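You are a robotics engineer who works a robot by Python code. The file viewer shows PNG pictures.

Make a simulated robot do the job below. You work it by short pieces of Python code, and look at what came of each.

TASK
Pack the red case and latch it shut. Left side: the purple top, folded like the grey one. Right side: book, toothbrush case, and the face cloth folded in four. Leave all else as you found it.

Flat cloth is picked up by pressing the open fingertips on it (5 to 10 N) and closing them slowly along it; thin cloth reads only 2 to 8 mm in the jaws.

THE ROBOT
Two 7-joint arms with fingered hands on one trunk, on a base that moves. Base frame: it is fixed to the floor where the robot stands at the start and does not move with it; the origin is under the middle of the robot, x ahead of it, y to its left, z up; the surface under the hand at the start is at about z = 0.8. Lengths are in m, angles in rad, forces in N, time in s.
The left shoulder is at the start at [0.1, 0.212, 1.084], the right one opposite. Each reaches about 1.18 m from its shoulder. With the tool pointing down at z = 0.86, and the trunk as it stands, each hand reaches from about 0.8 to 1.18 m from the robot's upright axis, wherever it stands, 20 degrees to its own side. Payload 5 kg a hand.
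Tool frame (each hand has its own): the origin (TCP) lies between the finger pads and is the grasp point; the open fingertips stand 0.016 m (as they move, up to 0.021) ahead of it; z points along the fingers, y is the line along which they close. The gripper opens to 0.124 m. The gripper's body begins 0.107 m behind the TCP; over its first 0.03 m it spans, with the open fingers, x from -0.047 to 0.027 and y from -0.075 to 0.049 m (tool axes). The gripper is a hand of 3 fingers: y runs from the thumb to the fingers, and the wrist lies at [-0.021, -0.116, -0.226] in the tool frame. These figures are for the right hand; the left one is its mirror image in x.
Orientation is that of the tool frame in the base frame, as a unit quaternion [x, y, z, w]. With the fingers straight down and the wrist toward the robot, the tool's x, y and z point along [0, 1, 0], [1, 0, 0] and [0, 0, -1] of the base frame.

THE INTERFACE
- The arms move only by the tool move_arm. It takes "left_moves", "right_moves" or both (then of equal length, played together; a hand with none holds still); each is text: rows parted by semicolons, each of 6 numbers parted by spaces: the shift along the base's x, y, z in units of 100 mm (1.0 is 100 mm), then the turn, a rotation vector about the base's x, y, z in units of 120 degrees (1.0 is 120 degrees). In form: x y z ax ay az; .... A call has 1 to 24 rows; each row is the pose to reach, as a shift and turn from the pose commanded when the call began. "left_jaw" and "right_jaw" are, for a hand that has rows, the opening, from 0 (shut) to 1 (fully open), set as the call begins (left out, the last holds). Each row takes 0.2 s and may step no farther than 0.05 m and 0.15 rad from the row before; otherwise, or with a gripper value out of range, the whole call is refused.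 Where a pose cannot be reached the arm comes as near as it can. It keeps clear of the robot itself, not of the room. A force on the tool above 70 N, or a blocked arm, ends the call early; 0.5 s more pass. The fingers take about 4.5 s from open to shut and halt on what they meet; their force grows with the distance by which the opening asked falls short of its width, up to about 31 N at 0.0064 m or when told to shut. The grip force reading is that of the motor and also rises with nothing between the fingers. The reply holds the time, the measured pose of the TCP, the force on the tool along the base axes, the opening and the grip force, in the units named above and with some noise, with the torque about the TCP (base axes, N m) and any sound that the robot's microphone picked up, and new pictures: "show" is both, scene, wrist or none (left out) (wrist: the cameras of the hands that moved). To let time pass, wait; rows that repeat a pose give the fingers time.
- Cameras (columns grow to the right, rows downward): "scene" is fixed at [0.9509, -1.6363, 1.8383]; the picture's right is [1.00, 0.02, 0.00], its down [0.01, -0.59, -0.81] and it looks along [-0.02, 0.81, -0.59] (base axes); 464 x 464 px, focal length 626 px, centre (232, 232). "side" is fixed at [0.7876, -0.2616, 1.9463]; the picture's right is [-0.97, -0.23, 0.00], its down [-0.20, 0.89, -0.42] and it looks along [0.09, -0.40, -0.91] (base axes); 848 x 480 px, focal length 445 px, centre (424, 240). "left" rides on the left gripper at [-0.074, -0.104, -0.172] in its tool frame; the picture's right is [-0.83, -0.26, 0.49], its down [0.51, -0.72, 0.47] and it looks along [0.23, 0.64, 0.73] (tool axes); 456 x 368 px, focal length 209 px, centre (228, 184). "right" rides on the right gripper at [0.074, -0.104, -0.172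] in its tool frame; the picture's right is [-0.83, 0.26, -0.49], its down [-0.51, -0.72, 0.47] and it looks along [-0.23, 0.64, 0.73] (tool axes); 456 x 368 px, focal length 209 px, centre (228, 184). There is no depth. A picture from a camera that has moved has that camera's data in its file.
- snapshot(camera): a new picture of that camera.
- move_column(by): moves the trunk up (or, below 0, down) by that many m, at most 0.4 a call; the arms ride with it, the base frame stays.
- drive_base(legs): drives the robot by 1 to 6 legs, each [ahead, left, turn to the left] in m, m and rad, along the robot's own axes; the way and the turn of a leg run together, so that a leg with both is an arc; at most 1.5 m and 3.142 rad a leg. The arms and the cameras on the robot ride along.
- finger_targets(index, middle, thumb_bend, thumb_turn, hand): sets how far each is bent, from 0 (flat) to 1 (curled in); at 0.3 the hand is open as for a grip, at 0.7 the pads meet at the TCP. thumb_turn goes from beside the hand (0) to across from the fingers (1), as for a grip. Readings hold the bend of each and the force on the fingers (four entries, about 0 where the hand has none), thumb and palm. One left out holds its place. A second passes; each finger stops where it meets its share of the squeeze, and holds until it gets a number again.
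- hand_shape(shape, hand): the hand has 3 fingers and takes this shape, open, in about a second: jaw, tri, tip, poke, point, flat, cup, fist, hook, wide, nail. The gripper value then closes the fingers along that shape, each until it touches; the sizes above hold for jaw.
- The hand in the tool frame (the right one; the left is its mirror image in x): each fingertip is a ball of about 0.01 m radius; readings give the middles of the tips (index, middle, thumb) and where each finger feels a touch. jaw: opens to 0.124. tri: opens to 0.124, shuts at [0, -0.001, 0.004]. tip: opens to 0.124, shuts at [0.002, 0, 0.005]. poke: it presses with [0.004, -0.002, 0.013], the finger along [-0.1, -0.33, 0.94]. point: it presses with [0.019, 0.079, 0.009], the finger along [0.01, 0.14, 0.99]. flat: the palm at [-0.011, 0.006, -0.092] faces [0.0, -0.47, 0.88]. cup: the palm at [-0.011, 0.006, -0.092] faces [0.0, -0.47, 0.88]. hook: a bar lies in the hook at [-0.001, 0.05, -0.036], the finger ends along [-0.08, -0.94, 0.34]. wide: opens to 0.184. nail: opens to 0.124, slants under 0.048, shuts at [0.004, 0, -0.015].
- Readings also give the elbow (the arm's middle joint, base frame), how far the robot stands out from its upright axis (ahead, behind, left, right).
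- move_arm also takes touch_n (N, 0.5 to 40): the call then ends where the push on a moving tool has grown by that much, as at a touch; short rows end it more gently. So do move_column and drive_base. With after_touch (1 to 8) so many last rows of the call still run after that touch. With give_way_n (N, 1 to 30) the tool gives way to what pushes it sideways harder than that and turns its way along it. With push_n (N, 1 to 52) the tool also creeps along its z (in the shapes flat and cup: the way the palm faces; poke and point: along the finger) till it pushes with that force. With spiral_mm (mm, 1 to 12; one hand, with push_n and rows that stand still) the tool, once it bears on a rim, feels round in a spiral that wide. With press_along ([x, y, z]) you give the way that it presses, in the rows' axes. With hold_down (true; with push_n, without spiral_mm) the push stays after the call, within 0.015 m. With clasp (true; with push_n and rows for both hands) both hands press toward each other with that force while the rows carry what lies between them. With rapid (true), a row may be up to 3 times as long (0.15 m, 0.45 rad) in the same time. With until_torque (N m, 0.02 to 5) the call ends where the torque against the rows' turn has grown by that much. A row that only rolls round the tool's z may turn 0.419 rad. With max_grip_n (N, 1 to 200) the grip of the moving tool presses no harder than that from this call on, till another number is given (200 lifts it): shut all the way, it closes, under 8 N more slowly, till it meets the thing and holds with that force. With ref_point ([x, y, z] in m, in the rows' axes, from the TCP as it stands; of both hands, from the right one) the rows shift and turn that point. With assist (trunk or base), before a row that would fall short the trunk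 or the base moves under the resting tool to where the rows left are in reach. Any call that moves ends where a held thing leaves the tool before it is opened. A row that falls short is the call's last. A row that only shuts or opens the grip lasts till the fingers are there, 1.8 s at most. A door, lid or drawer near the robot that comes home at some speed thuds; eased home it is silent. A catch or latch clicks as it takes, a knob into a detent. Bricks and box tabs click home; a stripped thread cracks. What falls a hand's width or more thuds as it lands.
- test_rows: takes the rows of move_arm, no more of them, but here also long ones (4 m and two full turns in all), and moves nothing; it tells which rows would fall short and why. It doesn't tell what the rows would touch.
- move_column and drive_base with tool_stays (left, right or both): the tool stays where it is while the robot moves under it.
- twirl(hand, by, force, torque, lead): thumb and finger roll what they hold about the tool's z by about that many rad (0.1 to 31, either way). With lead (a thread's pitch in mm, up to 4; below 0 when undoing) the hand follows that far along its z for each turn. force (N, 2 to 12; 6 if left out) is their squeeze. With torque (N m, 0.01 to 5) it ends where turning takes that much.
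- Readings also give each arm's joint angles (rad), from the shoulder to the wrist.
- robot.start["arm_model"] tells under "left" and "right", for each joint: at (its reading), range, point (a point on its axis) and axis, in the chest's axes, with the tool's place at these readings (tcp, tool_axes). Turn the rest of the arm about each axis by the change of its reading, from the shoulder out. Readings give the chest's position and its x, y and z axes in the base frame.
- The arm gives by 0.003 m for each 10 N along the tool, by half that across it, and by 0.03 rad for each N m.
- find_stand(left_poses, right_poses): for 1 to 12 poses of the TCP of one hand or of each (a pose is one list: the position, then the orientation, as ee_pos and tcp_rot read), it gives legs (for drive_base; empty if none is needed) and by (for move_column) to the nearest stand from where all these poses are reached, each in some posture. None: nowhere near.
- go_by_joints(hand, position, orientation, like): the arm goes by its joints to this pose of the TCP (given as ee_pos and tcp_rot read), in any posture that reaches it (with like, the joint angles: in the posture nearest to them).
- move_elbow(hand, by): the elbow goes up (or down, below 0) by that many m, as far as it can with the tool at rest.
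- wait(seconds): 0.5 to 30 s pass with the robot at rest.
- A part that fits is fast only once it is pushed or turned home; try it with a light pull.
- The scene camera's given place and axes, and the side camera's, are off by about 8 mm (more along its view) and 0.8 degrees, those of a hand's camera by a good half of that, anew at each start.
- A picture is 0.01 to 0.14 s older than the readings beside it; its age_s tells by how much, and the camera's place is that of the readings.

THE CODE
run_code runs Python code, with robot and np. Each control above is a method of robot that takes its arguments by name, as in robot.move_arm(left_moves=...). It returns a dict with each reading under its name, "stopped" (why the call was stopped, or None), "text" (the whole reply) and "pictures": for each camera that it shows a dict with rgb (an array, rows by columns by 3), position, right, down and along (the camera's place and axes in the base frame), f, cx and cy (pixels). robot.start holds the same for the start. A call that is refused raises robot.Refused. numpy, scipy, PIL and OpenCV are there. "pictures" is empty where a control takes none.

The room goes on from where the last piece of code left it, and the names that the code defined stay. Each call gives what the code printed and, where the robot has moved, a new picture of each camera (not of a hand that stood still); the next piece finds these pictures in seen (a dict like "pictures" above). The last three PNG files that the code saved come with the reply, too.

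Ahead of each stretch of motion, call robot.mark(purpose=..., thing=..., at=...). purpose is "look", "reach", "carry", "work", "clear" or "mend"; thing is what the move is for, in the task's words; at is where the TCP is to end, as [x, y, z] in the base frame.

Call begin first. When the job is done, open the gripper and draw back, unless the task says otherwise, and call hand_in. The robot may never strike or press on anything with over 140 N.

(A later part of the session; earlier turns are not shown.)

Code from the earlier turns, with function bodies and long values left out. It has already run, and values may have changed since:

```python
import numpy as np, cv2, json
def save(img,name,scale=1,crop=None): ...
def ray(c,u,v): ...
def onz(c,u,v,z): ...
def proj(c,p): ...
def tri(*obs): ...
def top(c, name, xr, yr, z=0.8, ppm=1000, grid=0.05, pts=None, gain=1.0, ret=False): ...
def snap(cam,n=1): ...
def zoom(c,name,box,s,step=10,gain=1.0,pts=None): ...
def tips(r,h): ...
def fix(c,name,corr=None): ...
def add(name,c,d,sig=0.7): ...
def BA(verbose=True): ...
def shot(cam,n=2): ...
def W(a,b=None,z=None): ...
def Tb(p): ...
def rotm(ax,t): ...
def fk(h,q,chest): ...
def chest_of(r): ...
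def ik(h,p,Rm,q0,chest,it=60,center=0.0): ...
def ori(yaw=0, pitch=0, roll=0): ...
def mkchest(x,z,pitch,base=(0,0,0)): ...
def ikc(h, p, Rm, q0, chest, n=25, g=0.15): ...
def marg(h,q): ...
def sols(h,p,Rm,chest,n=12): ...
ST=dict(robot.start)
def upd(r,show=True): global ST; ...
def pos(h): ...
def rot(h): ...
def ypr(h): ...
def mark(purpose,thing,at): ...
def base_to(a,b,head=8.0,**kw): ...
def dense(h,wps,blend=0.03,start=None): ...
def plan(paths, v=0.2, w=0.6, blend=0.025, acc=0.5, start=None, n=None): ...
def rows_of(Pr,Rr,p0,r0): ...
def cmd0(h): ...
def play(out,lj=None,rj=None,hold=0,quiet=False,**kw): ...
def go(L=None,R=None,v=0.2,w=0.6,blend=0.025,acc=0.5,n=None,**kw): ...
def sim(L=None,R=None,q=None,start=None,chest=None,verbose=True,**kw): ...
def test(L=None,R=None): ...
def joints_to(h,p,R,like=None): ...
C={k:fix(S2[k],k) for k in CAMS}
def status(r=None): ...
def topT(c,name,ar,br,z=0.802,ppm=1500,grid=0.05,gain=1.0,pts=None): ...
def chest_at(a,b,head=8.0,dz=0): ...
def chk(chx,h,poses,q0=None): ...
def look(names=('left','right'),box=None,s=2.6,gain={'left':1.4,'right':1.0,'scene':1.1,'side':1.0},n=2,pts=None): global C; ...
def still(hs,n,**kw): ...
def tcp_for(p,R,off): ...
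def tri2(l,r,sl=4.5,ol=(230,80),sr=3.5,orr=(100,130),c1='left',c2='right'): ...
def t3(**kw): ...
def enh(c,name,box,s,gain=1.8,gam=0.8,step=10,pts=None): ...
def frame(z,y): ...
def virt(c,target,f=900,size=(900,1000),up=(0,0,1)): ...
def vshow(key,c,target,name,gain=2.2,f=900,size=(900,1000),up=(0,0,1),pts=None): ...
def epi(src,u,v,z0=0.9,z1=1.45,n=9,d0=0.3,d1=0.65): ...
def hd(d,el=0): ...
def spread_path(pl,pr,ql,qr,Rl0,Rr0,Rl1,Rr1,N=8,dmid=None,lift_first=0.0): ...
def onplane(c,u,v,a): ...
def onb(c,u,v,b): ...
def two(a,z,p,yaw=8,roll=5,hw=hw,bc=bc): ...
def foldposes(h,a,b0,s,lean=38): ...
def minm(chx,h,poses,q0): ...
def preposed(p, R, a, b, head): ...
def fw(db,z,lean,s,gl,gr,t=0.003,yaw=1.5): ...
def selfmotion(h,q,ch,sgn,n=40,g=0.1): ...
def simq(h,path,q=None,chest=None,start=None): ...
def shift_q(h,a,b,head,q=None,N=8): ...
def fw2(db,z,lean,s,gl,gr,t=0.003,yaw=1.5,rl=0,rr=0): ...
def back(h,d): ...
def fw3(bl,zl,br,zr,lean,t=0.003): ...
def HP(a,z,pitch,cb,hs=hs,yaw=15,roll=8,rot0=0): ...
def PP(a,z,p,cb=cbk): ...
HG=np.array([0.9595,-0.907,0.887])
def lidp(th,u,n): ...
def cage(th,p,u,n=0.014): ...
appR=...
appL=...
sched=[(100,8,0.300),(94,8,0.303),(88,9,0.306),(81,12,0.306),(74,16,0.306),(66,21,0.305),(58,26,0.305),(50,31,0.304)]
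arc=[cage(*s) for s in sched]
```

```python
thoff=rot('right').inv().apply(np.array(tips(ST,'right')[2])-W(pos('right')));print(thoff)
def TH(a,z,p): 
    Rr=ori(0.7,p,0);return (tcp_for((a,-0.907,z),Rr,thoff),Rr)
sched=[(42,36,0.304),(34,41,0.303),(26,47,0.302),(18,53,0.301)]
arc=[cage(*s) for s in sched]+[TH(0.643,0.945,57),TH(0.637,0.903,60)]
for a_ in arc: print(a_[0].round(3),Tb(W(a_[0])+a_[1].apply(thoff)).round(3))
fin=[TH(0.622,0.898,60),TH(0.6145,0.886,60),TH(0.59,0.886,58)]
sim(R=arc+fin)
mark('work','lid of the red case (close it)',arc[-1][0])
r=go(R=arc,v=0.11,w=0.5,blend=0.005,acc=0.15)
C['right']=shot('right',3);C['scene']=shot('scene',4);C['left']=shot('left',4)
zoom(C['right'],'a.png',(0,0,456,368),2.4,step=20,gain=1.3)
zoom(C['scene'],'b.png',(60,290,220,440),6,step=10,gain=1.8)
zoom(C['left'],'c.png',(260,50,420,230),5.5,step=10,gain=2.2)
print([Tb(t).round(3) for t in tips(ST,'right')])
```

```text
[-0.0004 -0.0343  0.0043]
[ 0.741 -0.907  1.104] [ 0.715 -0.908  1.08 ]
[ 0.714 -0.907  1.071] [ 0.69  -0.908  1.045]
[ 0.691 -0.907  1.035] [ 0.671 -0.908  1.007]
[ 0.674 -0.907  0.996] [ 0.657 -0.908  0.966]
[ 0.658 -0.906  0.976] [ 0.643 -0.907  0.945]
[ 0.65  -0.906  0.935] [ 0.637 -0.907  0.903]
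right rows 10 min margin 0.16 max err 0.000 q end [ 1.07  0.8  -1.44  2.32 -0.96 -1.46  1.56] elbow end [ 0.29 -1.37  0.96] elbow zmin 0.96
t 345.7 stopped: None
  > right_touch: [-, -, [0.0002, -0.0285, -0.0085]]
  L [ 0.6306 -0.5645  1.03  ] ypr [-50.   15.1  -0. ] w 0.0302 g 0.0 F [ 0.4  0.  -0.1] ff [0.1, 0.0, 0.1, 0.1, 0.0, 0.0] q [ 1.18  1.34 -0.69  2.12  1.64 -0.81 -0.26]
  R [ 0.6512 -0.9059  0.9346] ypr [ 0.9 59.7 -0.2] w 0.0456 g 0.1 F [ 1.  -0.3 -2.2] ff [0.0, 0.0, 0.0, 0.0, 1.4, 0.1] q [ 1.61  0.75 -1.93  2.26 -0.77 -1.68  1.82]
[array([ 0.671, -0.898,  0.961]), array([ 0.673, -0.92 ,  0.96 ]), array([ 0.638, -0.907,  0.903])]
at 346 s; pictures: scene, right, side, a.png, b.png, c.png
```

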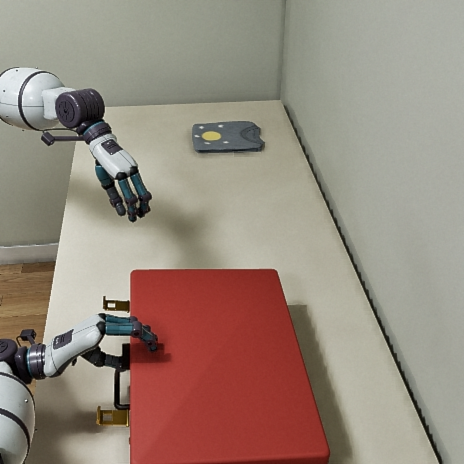

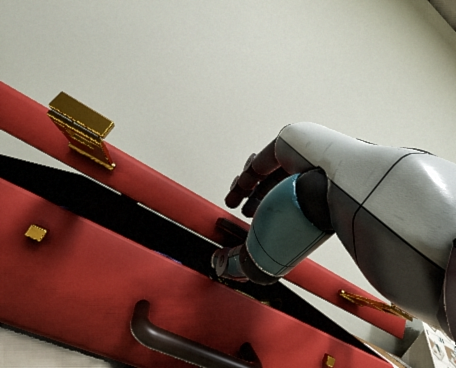

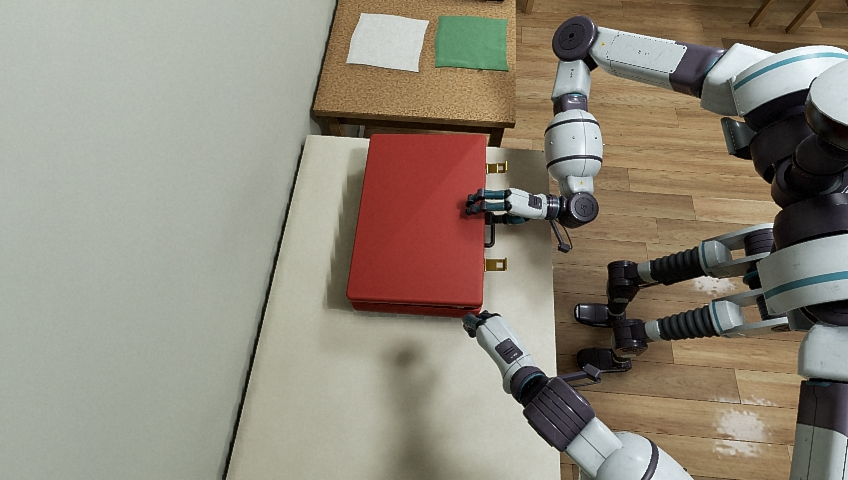

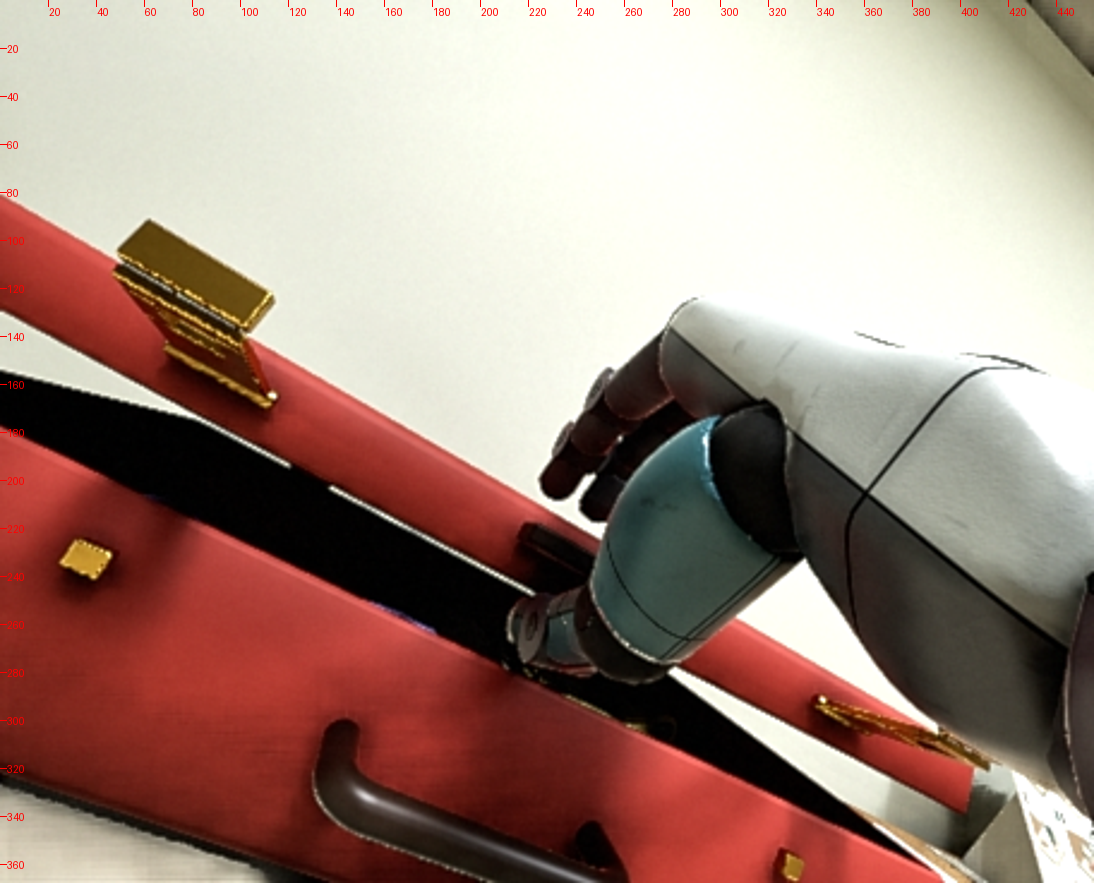

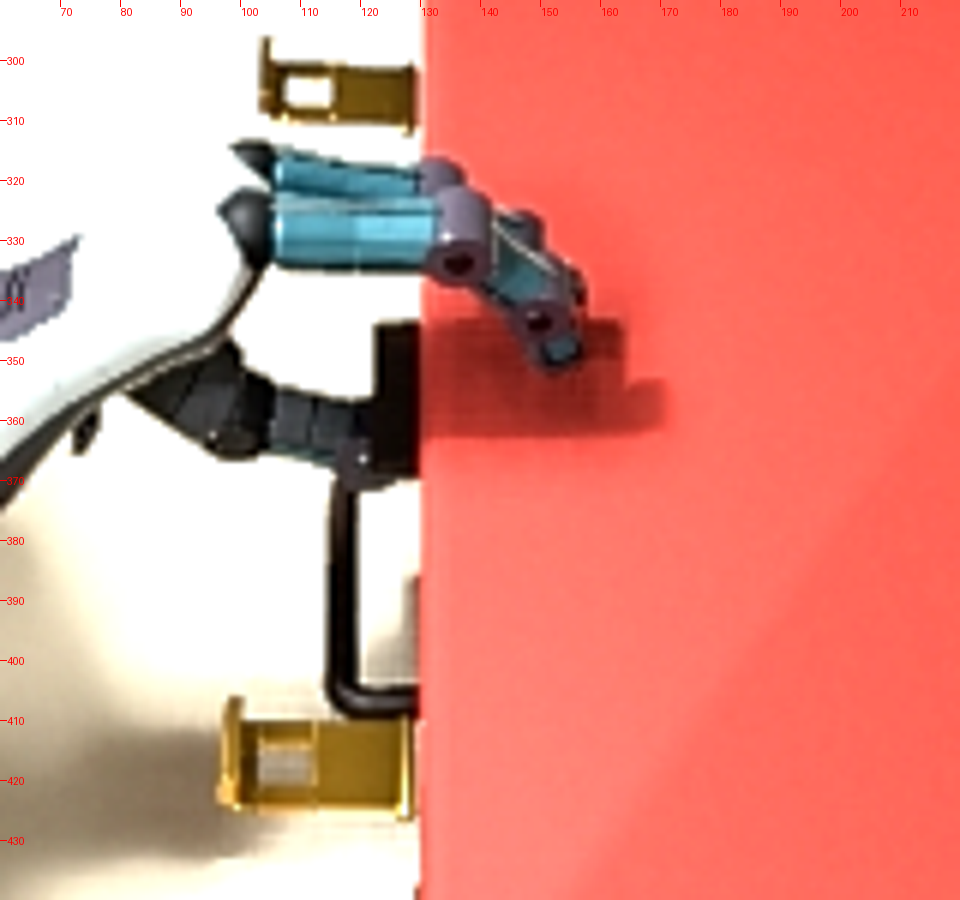

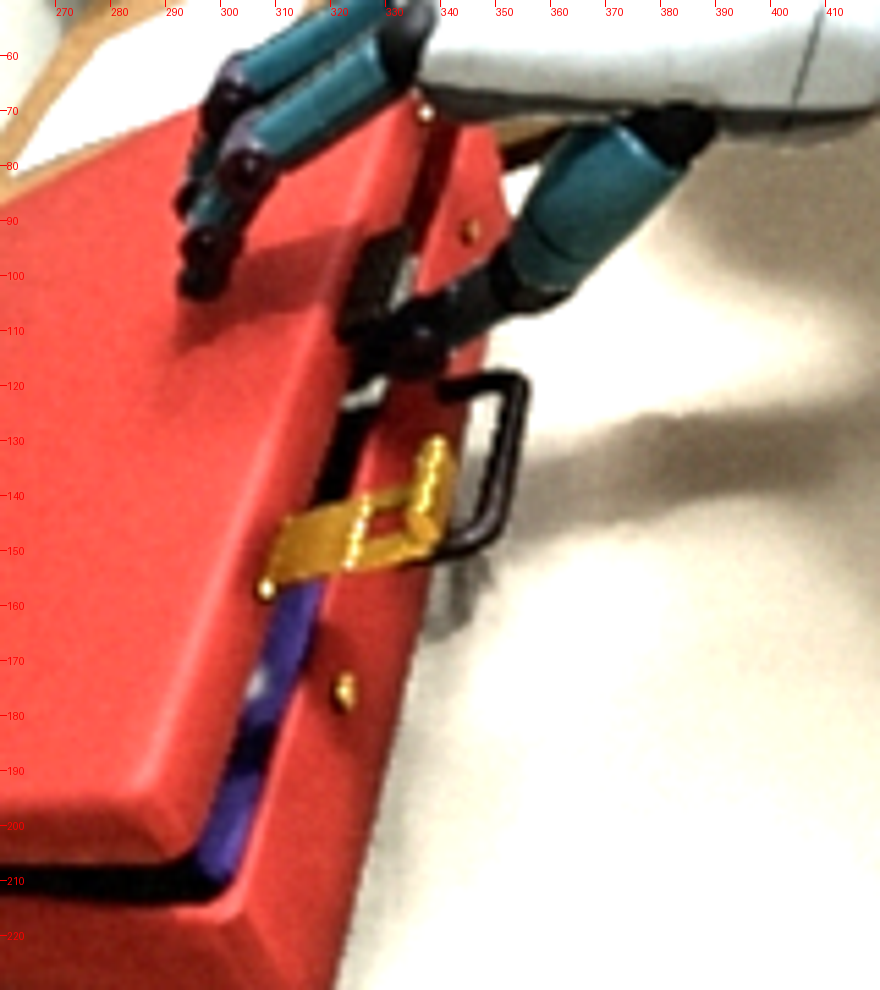

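```python
fin=[TH(0.625,0.899,60),TH(0.6185,0.895,60),TH(0.6152,0.889,60),TH(0.6145,0.884,60)]
mark('work','lid of the red case (close it)',fin[-1][0])
r=go(R=fin,v=0.018,blend=0.002,acc=0.1)
print(r['text'][-400:])
C['right']=shot('right',3);C['scene']=shot('scene',4);C['left']=shot('left',4);C['side']=shot('side',4)
zoom(C['right'],'a.png',(0,0,456,368),2.4,step=20,gain=1.3)
zoom(C['scene'],'b.png',(60,290,220,464),5.5,step=10,gain=1.5)
zoom(C['left'],'c.png',(260,50,420,230),5.5,step=10,gain=2.0)
print([Tb(t).round(3) for t in tips(ST,'right')])
```

```text
t 348.2 stopped: None
  L [ 0.6306 -0.5645  1.0299] ypr [-50.   15.1  -0. ] w 0.0302 g 0.0 F [ 0.4  0.1 -0.1] ff [0.0, 0.0, 0.0, 0.1, 0.0, 0.0] q [ 1.18  1.34 -0.69  2.12  1.64 -0.81 -0.26]
  R [ 0.6276 -0.9059  0.9154] ypr [ 0.9 59.6 -0.3] w 0.0432 g 0.0 F [ 1.6 -0.7 -1.2] ff [0.0, 0.0, 0.1, 0.0, 0.0, 0.0] q [ 1.57  0.74 -1.96  2.27 -0.82 -1.72  1.82]
42, -1.962, 2.269, -0.819, -1.719, 1.82]
right_elbow: [0.59, -1.2801, 1.0699]
right joints allow a turn about the tool's z of: [3.142, -5.061]
trunk travel left (down, up): [-0.443, 0.12]
robot x, y, heading: [0.1185, -0.8356, 0.15]
stands out: [0.69, 0.26, 0.76, 0.6]
chest position: [0.1714, -0.8262, 1.2579]
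chest axes: [[0.8861, 0.1319, -0.4443], [-0.1472, 0.9891, 0.0], [0.4395, 0.0654, 0.8959]]
[array([ 0.648, -0.897,  0.941]), array([ 0.649, -0.92 ,  0.94 ]), array([ 0.614, -0.907,  0.885])]
at 348 s; pictures: scene, right, side, a.png, b.png, c.png
```

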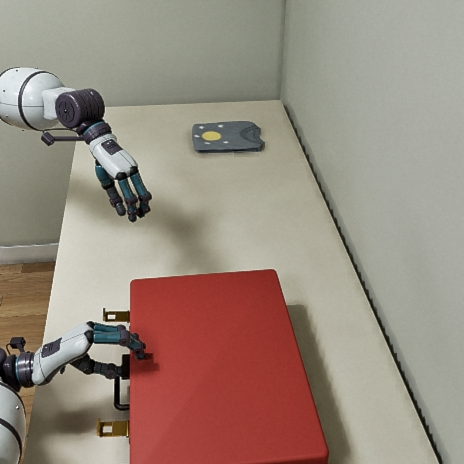

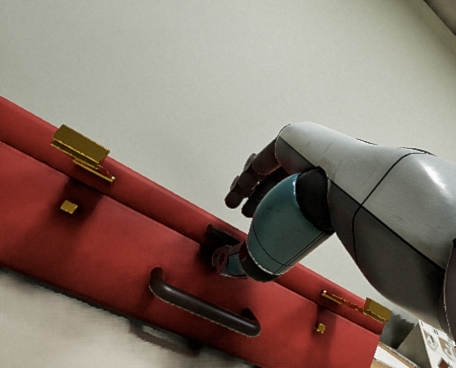

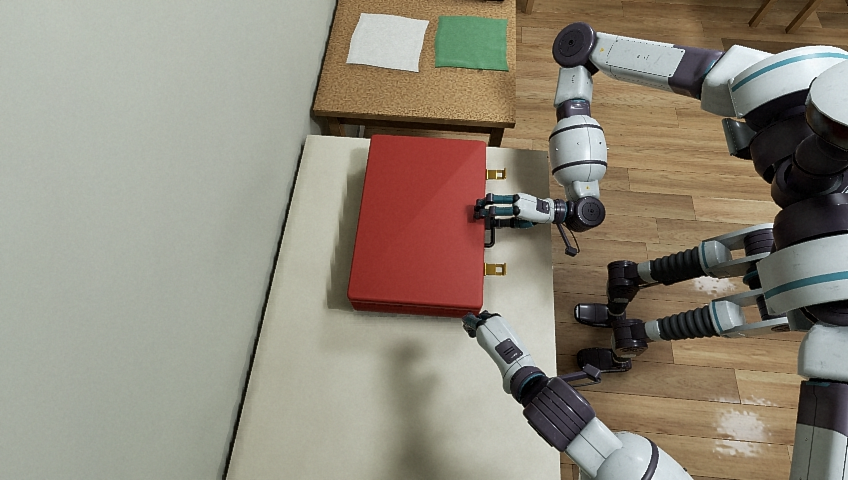

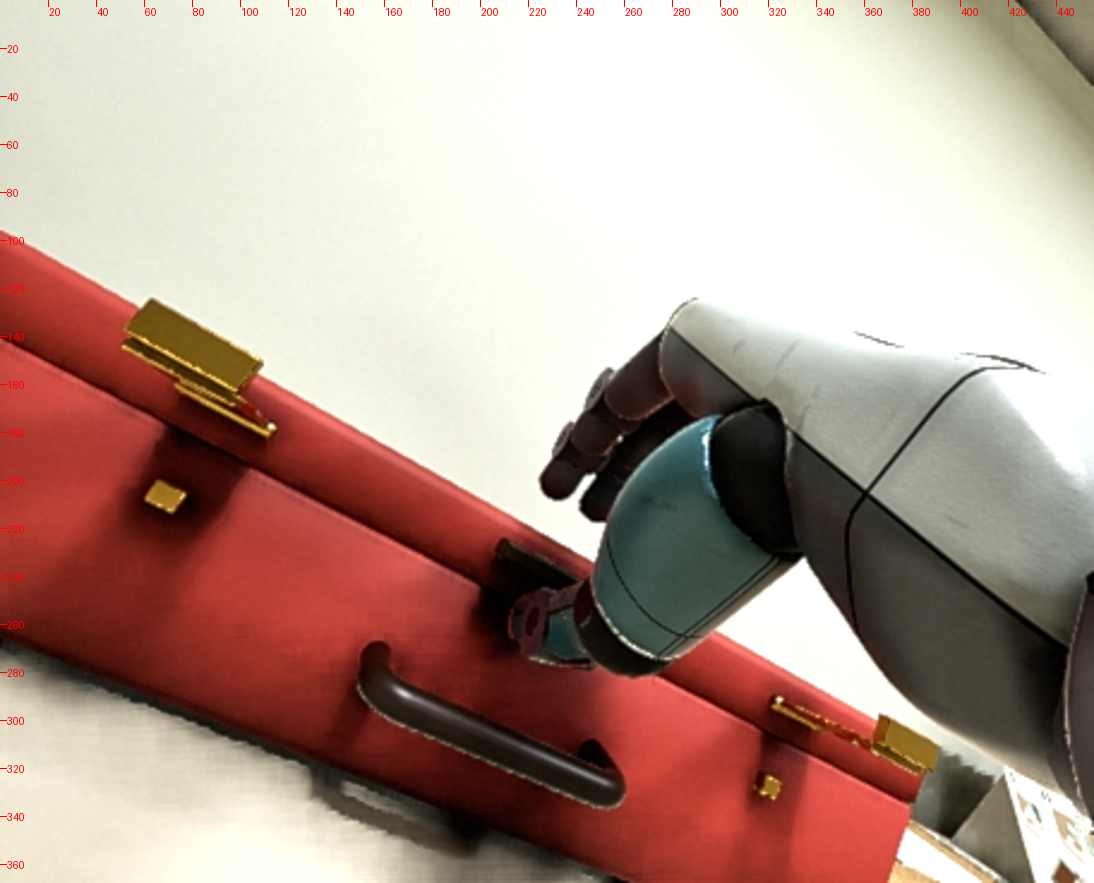

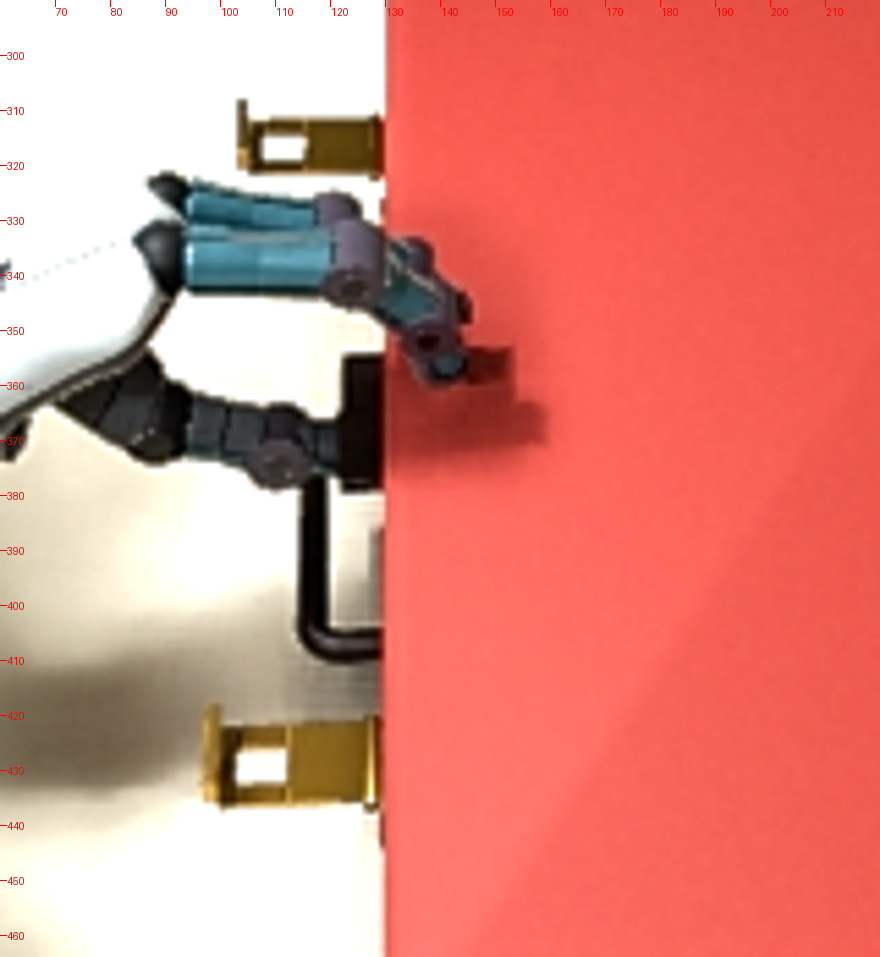

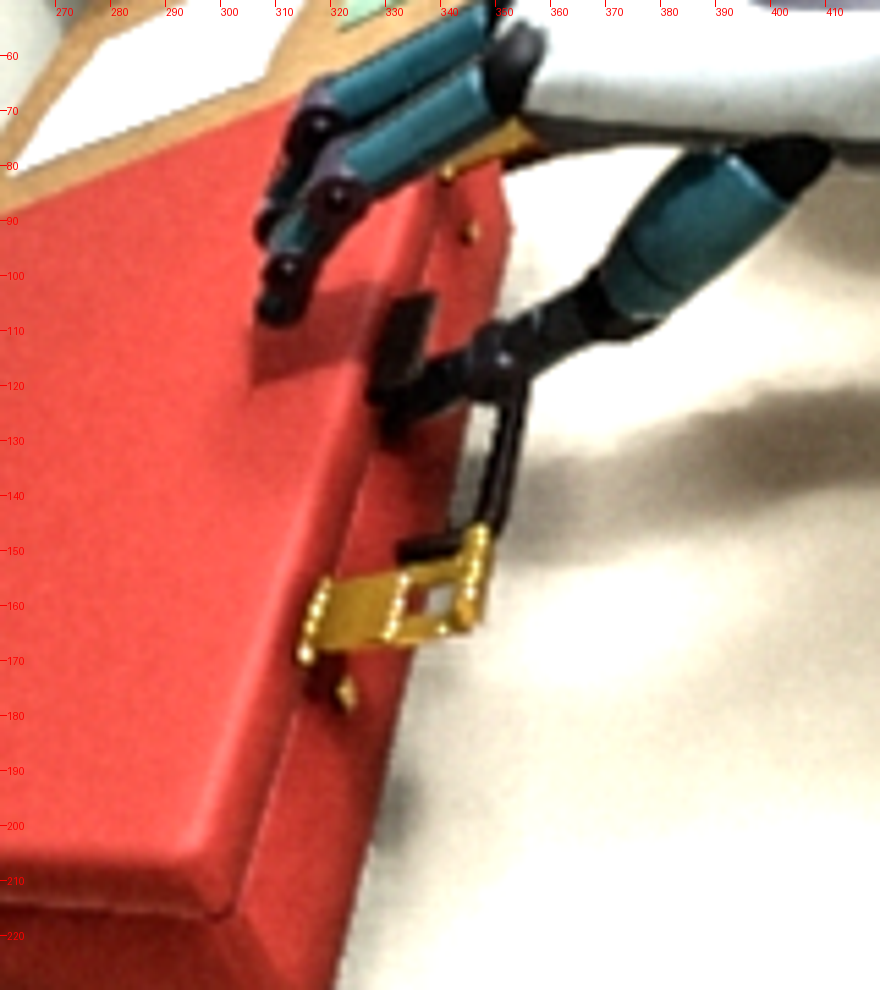

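```python
P=dict(
 L_hingeR=t3(right=(113,178.5),scene=(128,322),left=(319,155.5)),
 L_hingeL=t3(right=(74,160),scene=(128.5,311),left=(315.5,169)),
 L_catch=t3(right=(69,206.5),left=(323,176)),
 L_lipTopR=t3(right=(109,150),scene=(103.8,316.5),left=(347.5,145.5)),
 L_lipTopL=t3(right=(63,124),scene=(104,308),left=(345.5,159)),
 L_tipL=t3(right=(51,144),left=(346,164.5)),
 R_hingeL=t3(right=(324.5,292),scene=(128,420.5),left=(341.5,81.5)),
 R_catch=t3(right=(320,328),left=(345.5,92)),
 R_lipTopL=t3(right=(366,297.5),scene=(98.5,418.5)),
 R_tipR=t3(right=(385,322),scene=(99.5,437)))
for k,v in P.items(): print(k,v)
zoom(C['side'],'a.png',(470,155,530,290),7,step=5,gain=1.2)
zoom(C['right'],'b.png',(30,110,140,230),8,step=5,gain=1.5)
zoom(C['right'],'c.png',(295,270,400,350),9,step=5,gain=1.5)
```

```text
L_hingeR (array([ 0.6238, -0.786 ,  0.9028]), array([0.0007, 0.0017, 0.0015]))
L_hingeL (array([ 0.6235, -0.7529,  0.9018]), array([0.0006, 0.0006, 0.0008]))
L_catch (array([ 0.6254, -0.7689,  0.8662]), array([0.0001, 0.0001]))
L_lipTopR (array([ 0.5751, -0.7841,  0.92  ]), array([0.0009, 0.0004, 0.001 ]))
L_lipTopL (array([ 0.5737, -0.7551,  0.9189]), array([0.0017, 0.0013, 0.0011]))
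L_tipL (array([ 0.5761, -0.755 ,  0.9059]), array([0.0003, 0.0003]))
R_hingeL (array([ 0.6266, -1.037 ,  0.9033]), array([0.0026, 0.0014, 0.0025]))
R_catch (array([ 0.6319, -1.0577,  0.8633]), array([0.0013, 0.0013]))
R_lipTopL (array([ 0.5767, -1.0367,  0.9184]), array([0.0004, 0.0004]))
R_tipR (array([ 0.5777, -1.0678,  0.9073]), array([0.001, 0.001]))
at 348 s; pictures: a.png, b.png, c.png
```

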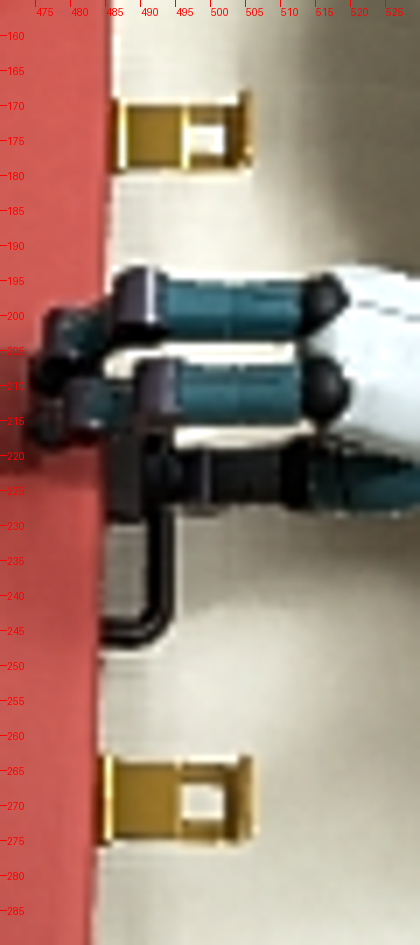

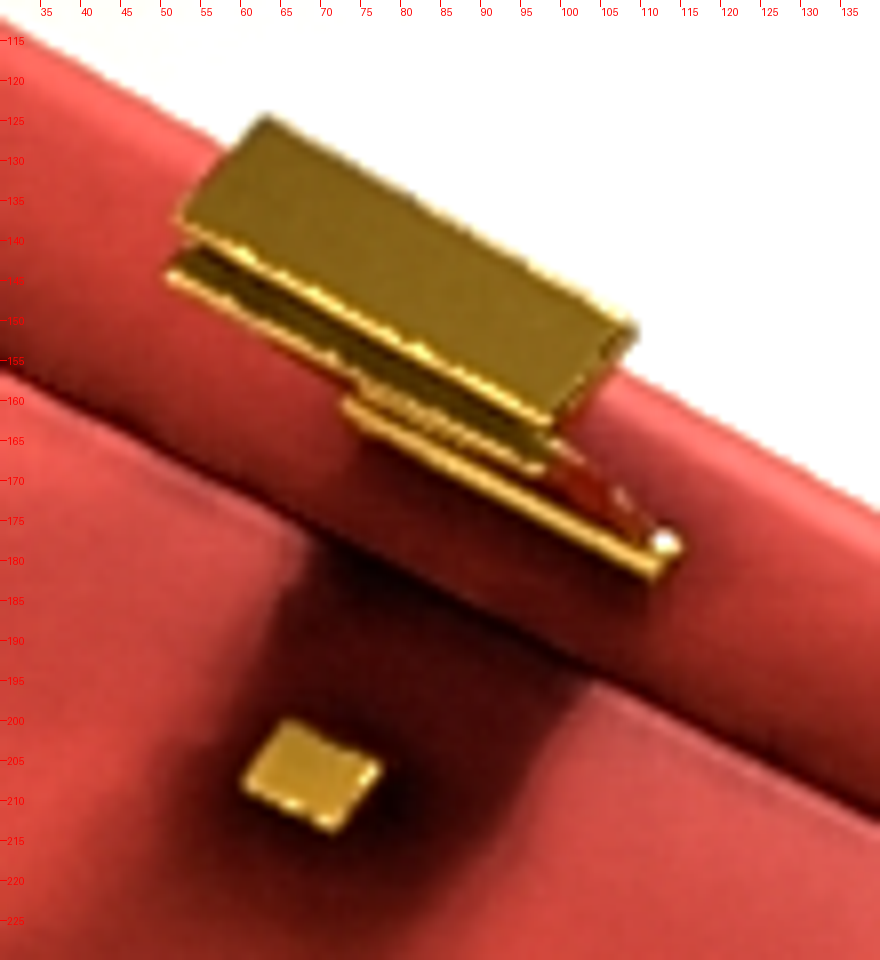

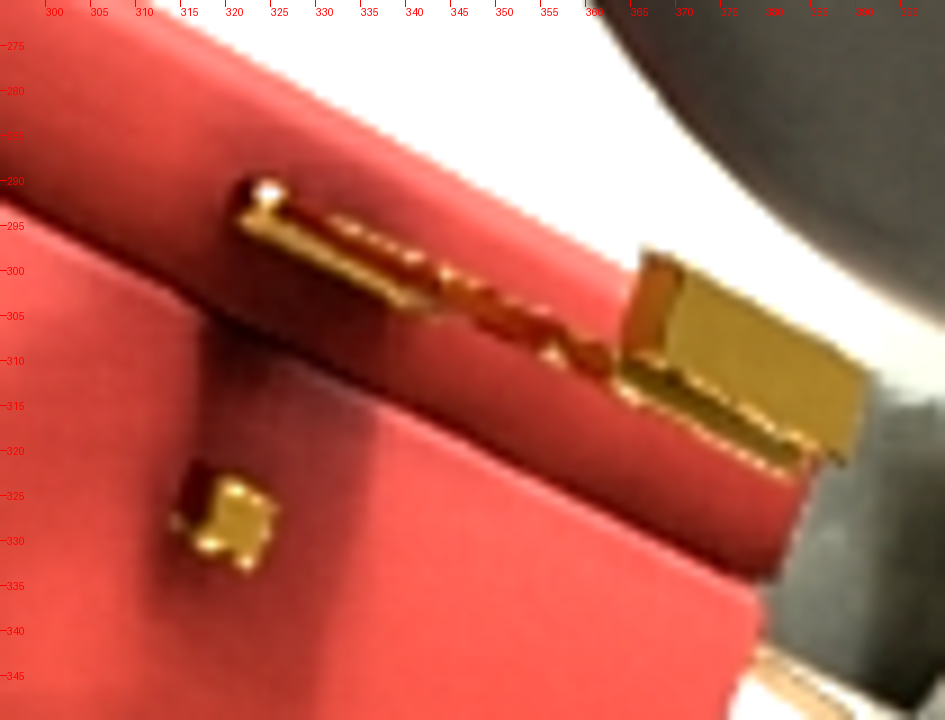

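```python
def THb(a,b,z,p=58,yaw=10):
    Rr=ori(yaw,p,0);return (tcp_for((a,b,z),Rr,thoff),Rr)
def hasp_path(ha,hb,betas,yaw=10,hz=0.902):
    o=[]
    for be in betas:
        t=np.radians(be);rr=0.0525-0.004*np.clip((70-be)/45,0,1)
        o.append(THb(ha-rr*np.sin(t)+0.003,hb,hz-rr*np.cos(t)+0.0100,yaw=yaw))
    return o
hR=(0.627,-1.052+0.009);hL=(0.6237,-0.7695-0.009)
bet=[108,95,80,65,50,38]
pr_=hasp_path(*hR,bet)
for x in pr_: print(Tb(W(x[0])+x[1].apply(thoff)).round(4))
R=[THb(0.588,-0.907,0.889,60,2),THb(0.580,-0.93,0.945,58,6),THb(0.580,hR[1],0.948)]
hold=(np.array([0.80,-0.905,0.94]),ori(-35,1.5,0))
L=[(np.array([0.66,-0.61,1.03]),ori(-47,13,0)),(np.array([0.76,-0.76,1.02]),ori(-40,6,0)),hold]
endR=THb(0.6135,hR[1],0.866)
q=sim(L,R);sim(R=R+pr_+[endR])
R2=[THb(0.575,hR[1],0.875),THb(0.565,-0.97,0.945),THb(0.577,hL[1],0.948,yaw=15)]+hasp_path(*hL,bet,yaw=15)+[THb(0.610,hL[1],0.866,yaw=15)]
sim(R=R+pr_+[endR]+R2)
test(L,R);test(R=R+pr_+[endR]+R2)
```

```text
[ 0.5801 -1.043   0.9282]
[ 0.5777 -1.043   0.9166]
[ 0.5783 -1.043   0.9029]
[ 0.5828 -1.043   0.89  ]
[ 0.5911 -1.043   0.8794]
[ 0.5994 -1.043   0.8729]
left rows 13 min margin 0.39 max err 0.000 q end [ 1.71  0.48 -1.32  1.66  0.95 -1.11  0.57] elbow end [ 0.49 -0.44  1.12] elbow zmin 1.12
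right rows 13 min margin 0.05 max err 0.005 q end [ 1.33  1.28 -1.61  2.46 -0.92 -1.16  1.9 ] elbow end [ 0.21 -1.5   1.14] elbow zmin 1.04
right rows 10 min margin 0.05 max err 0.005 q end [ 1.23  1.18 -1.6   2.27 -1.03 -1.14  2.01] elbow end [ 0.23 -1.48  1.09] elbow zmin 1.06
right rows 21 min margin 0.05 max err 0.008 q end [ 0.96  0.59 -1.29  2.17 -0.96 -1.12  1.47] elbow end [ 0.28 -1.29  0.89] elbow zmin 0.89
every row is in reach
left fingertips at the last pose, as now bent (base frame): [[0.937, -0.804, 0.935], [0.948, -0.782, 0.935], [0.896, -0.773, 0.935]]
right fingertips at the last pose, as now bent (base frame): [[0.751, -0.932, 1.005], [0.758, -0.954, 1.005], [0.72, -0.951, 0.949]]
every row is in reach
right fingertips at the last pose, as now bent (base frame): [[0.742, -0.664, 0.923], [0.751, -0.685, 0.923], [0.713, -0.685, 0.867]]
at 348 s; pictures: scene, side
```

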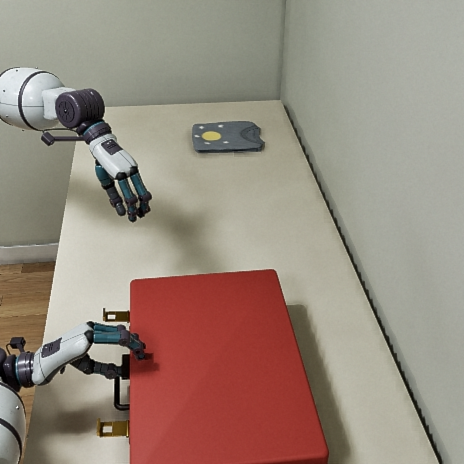

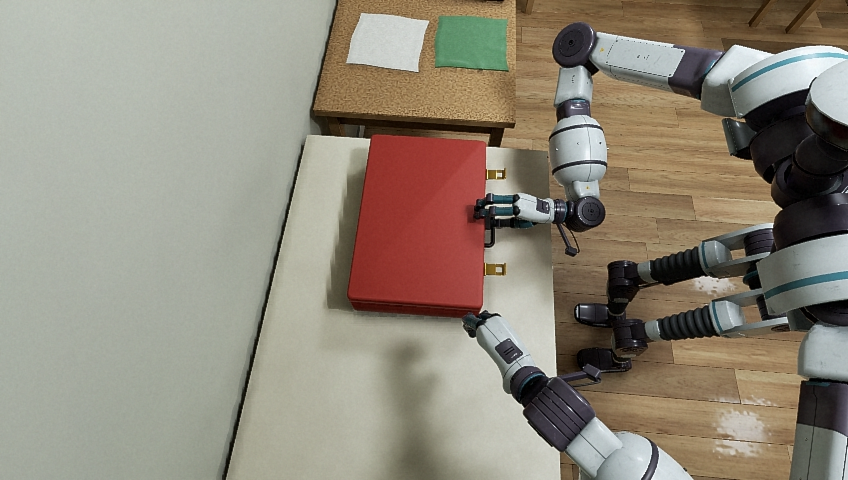

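```python
thoff=np.array([-0.0004,-0.0445,0.0040])
R=[(pos('right')+[-0.028,0,0.008],ori(2,60,0)),THb(0.578,-0.935,0.942,58,6),THb(0.580,hR[1],0.942)]
hold=(np.array([0.80,-0.905,0.938]),ori(-35,1.5,0))
L=[(np.array([0.66,-0.61,1.03]),ori(-47,13,0)),(np.array([0.77,-0.78,1.01]),ori(-40,6,0)),hold]
mark('reach','right latch of the red case',R[-1][0])
r=go(L,R,v=0.17,w=0.5,blend=0.012,lj=0.0,rj=0.52,max_grip_n=30)
thoff=rot('right').inv().apply(np.array(tips(ST,'right')[2])-W(pos('right')));print(thoff,[Tb(t).round(3) for t in tips(ST,'right')])
C['right']=shot('right',3);C['scene']=shot('scene',4);C['left']=shot('left',4);C['side']=shot('side',4)
zoom(C['right'],'a.png',(120,160,340,368),4.5,step=10,gain=1.5)
zoom(C['scene'],'b.png',(40,330,200,464),6,step=10,gain=1.5)
zoom(C['side'],'c.png',(440,120,580,240),7,step=10,gain=1.4)
```

```text
t 351.5 stopped: None
  L [ 0.8002 -0.9043  0.9382] ypr [-34.9   1.4   0.3] w 0.0 g 2.7 F [ 0.3  0.2 -0.2] ff [0.1, 0.0, 0.1, 0.1, 0.0, 0.0] q [ 1.52  0.41 -1.06  1.66  0.83 -1.26  0.44]
  R [ 0.6002 -1.0387  0.9819] ypr [ 9.9 58.  -0.3] w 0.0616 g 0.1 F [ 1.4 -0.6 -0.9] ff [0.0, 0.1, 0.1, 0.0, 0.0, 0.0] q [ 1.74  1.24 -2.05  2.46 -0.9  -1.26  1.98]
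[ 0.0001 -0.0433  0.0041] [array([ 0.625, -1.026,  1.015]), array([ 0.629, -1.049,  1.014]), array([ 0.581, -1.042,  0.943])]
at 351 s; pictures: scene, right, left, side, a.png, b.png, c.png
```

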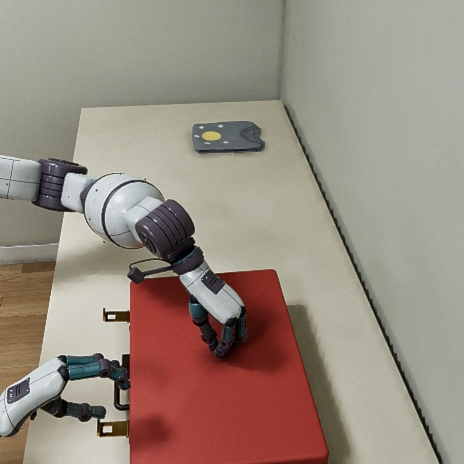

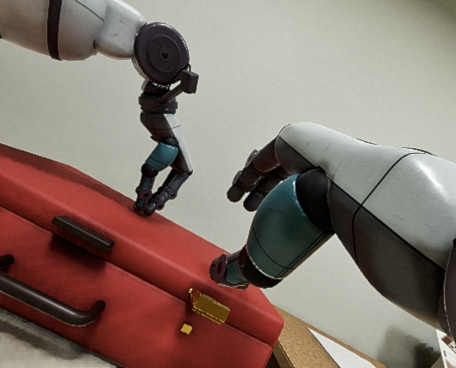

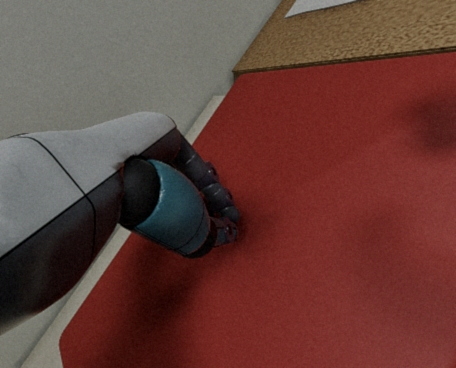

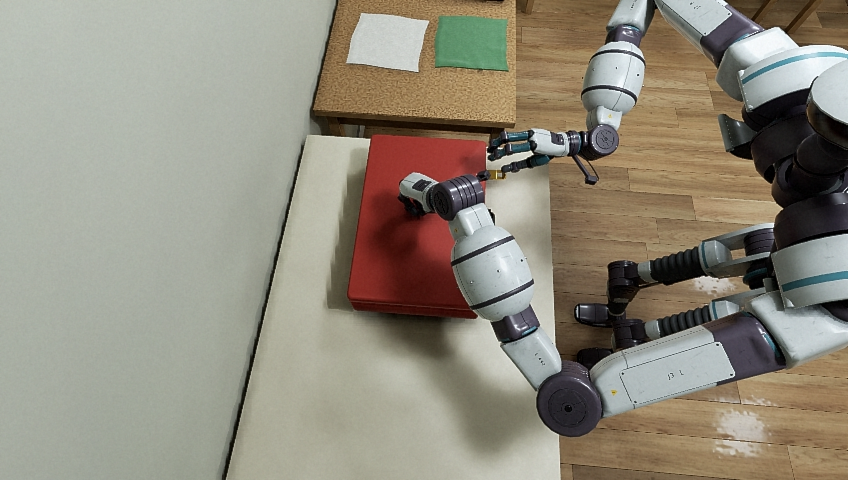

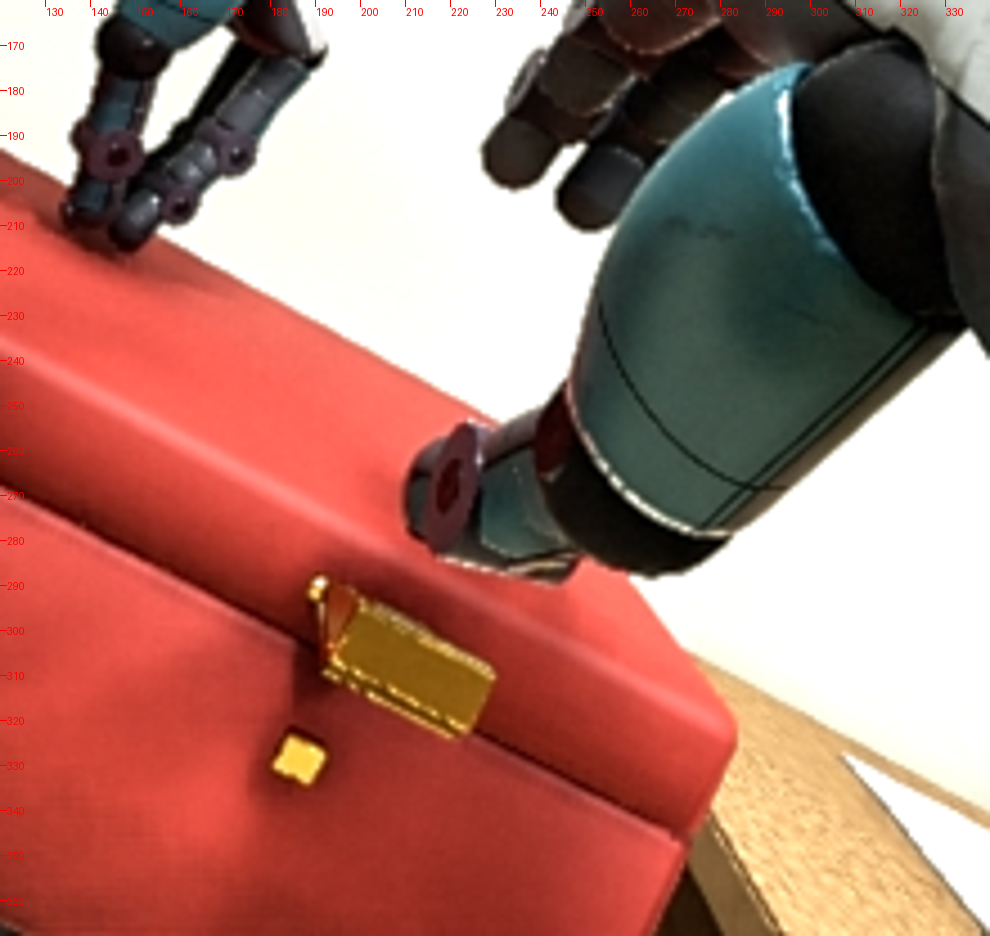

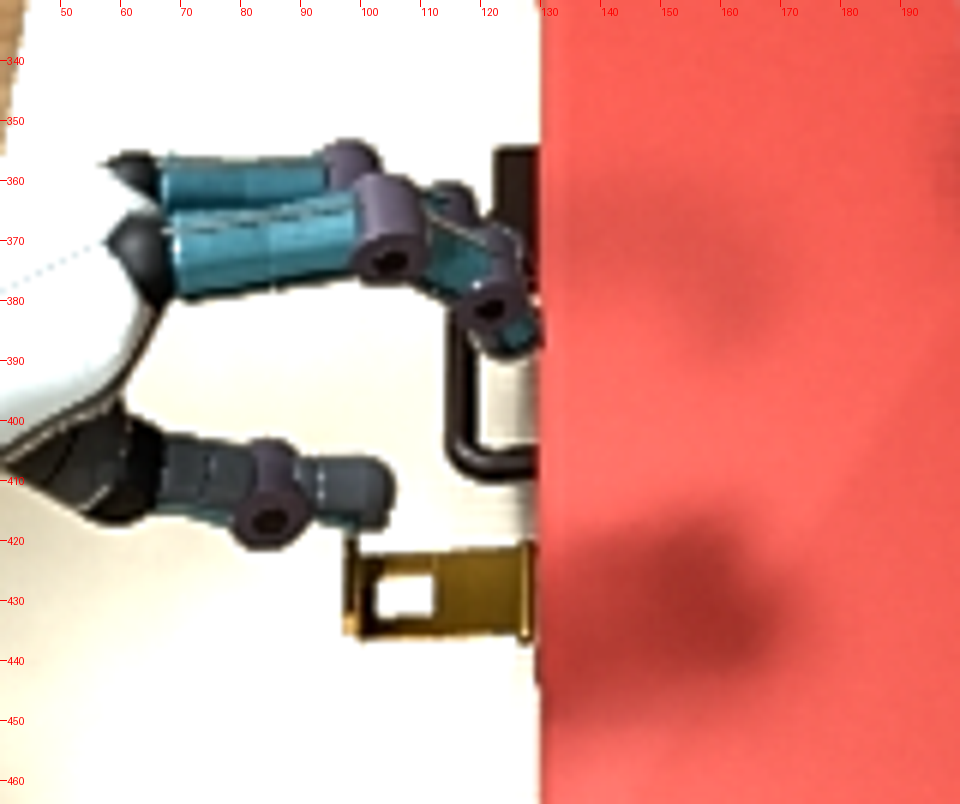

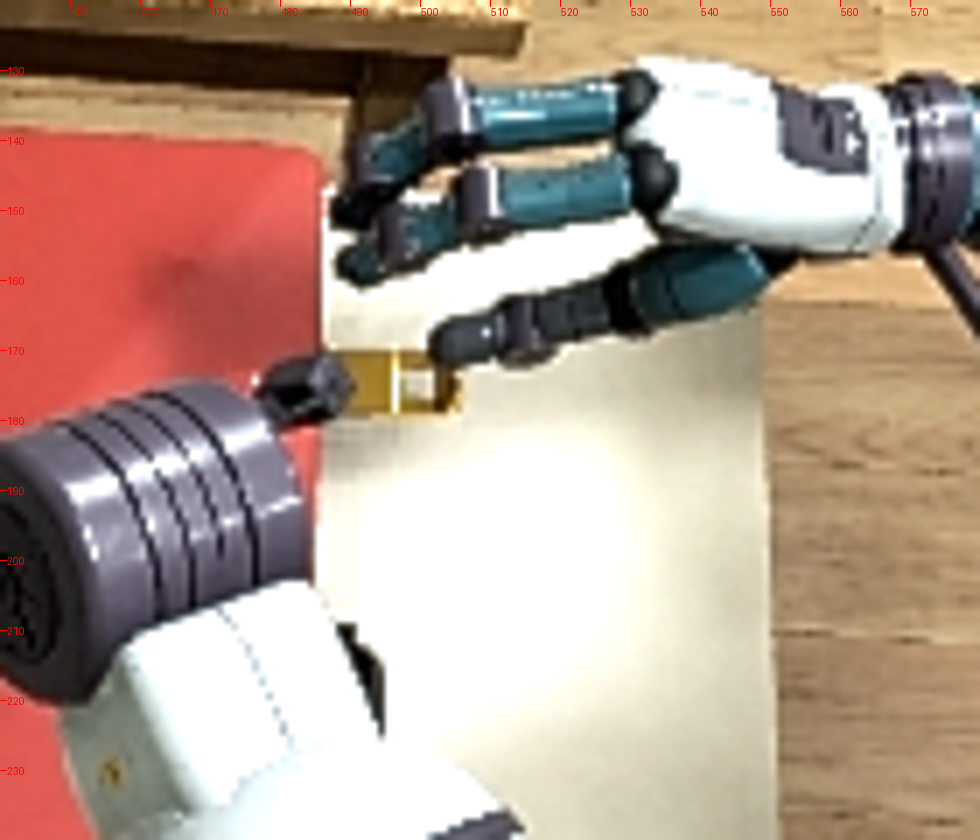

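```python
print('thumb',t3(scene=(100,412),side=(505,169.3)))
print('lip L',t3(scene=(98.5,419),side=(505,176.5),right=(200,293)),'lip R',t3(scene=(98.5,432),side=(505,168),right=(229.5,309)))
print('catch',t3(right=(186.5,328.5),scene=(129.3,441)),'hinge L',t3(right=(190.5,290),scene=(128,420.5),side=(487.5,179.3)))
mark('work','red case (hold the lid down)',(0.80,-0.905,0.93))
r=still(('left',),9,push_n=20,hold_down=True)
```

```text
thumb (array([ 0.5823, -1.0434,  0.9435]), array([0.0001, 0.0001]))
lip L (array([ 0.5776, -1.0372,  0.9189]), array([0.0014, 0.0008, 0.0011])) lip R (array([ 0.5781, -1.0656,  0.9189]), array([0.0002, 0.0012, 0.0012]))
catch (array([ 0.6253, -1.051 ,  0.8663]), array([0.0003, 0.0003])) hinge L (array([ 0.6247, -1.0346,  0.9023]), array([0.0003, 0.0012, 0.0012]))
t 353.4 stopped: None
  > left_mean force: [-1.39, 1.81, 15.28]
  > left_still pressing with: 20
  > right_mean force: [1.5, -0.47, -1.11]
  L [ 0.801  -0.9039  0.9334] ypr [-34.9   1.9  -0.1] w 0.0 g 30.0 F [ 0.9  3.7 19.6] ff [0.0, 0.0, 0.1, 0.0, 0.0, 0.0] q [ 1.51  0.41 -1.06  1.65  0.82 -1.24  0.43]
  R [ 0.5984 -1.0378  0.9826] ypr [ 9.9 57.9 -0.3] w 0.0616 g 0.1 F [ 1.3 -0.6 -1. ] ff [0.1, 0.0, 0.0, 0.0, 0.1, 0.0] q [ 1.74  1.24 -2.05  2.46 -0.9  -1.26  1.98]
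at 353 s; pictures: scene, left, side
```

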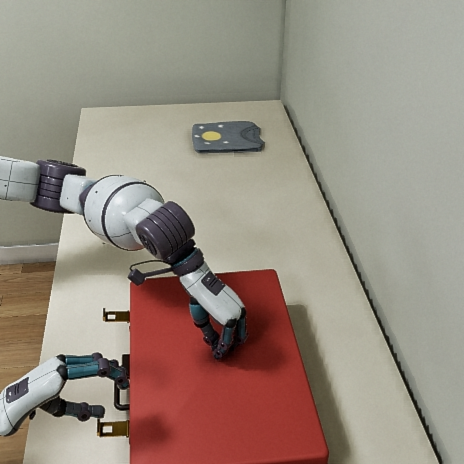

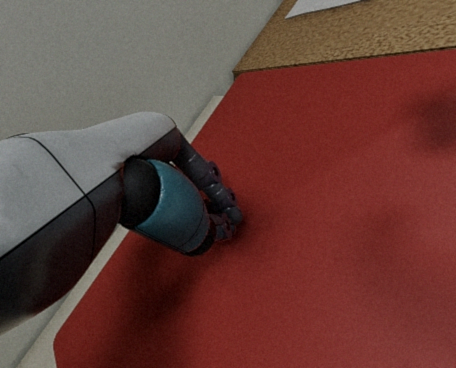

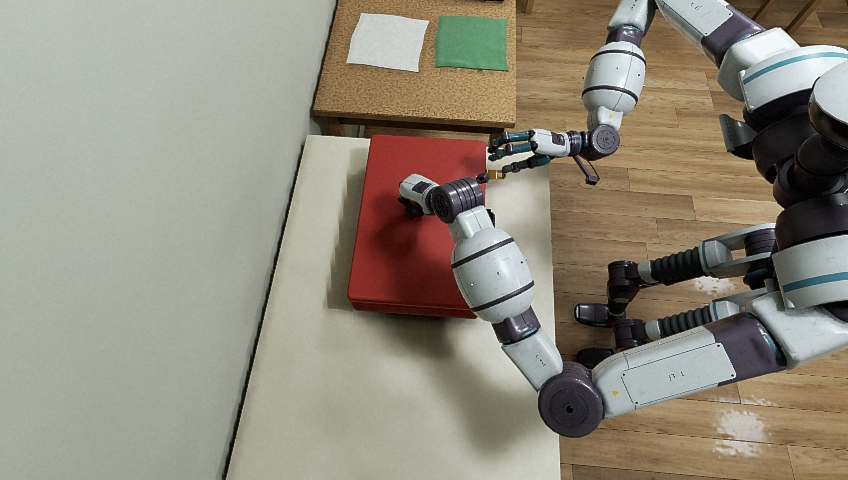

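```python
hR=(0.626,-1.0425)
p_=hasp_path(*hR,[108,95,80,65,52,42,35])
mark('work','right latch of the red case',p_[-1][0])
r=go(R=p_,v=0.05,blend=0.003,acc=0.2)
print([l for l in r['text'].split('\n') if 'sound' in l or 'click' in l])
C['right']=shot('right',3);C['scene']=shot('scene',4)
zoom(C['right'],'a.png',(140,180,320,340),5.5,step=10,gain=1.7)
zoom(C['scene'],'b.png',(40,360,180,464),7,step=10,gain=1.5)
print([Tb(t).round(4) for t in tips(ST,'right')])
```

```text
t 355.7 stopped: None
  > left_still pressing with: 20
  > right_touch: [-, -, [0.0003, -0.0502, 0.0128]]
  L [ 0.8009 -0.904   0.9334] ypr [-35.    1.9  -0.1] w 0.0 g 29.7 F [ 2.2  3.5 19.3] ff [0.0, 0.0, 0.1, 0.0, 0.0, 0.0] q [ 1.51  0.41 -1.06  1.65  0.82 -1.24  0.43]
  R [ 0.617  -1.0379  0.9135] ypr [ 9.9 57.9 -0.2] w 0.0648 g 0.1 F [-1.5  0.4  4.2] ff [0.0, 0.1, 0.0, 0.0, 7.2, 0.0] q [ 1.66  1.16 -2.07  2.31 -0.98 -1.3   2.08]
[]
[array([ 0.6415, -1.025 ,  0.9464]), array([ 0.6456, -1.0479,  0.9458]), array([ 0.5961, -1.0412,  0.8744])]
at 356 s; pictures: scene, right, side, a.png, b.png
```

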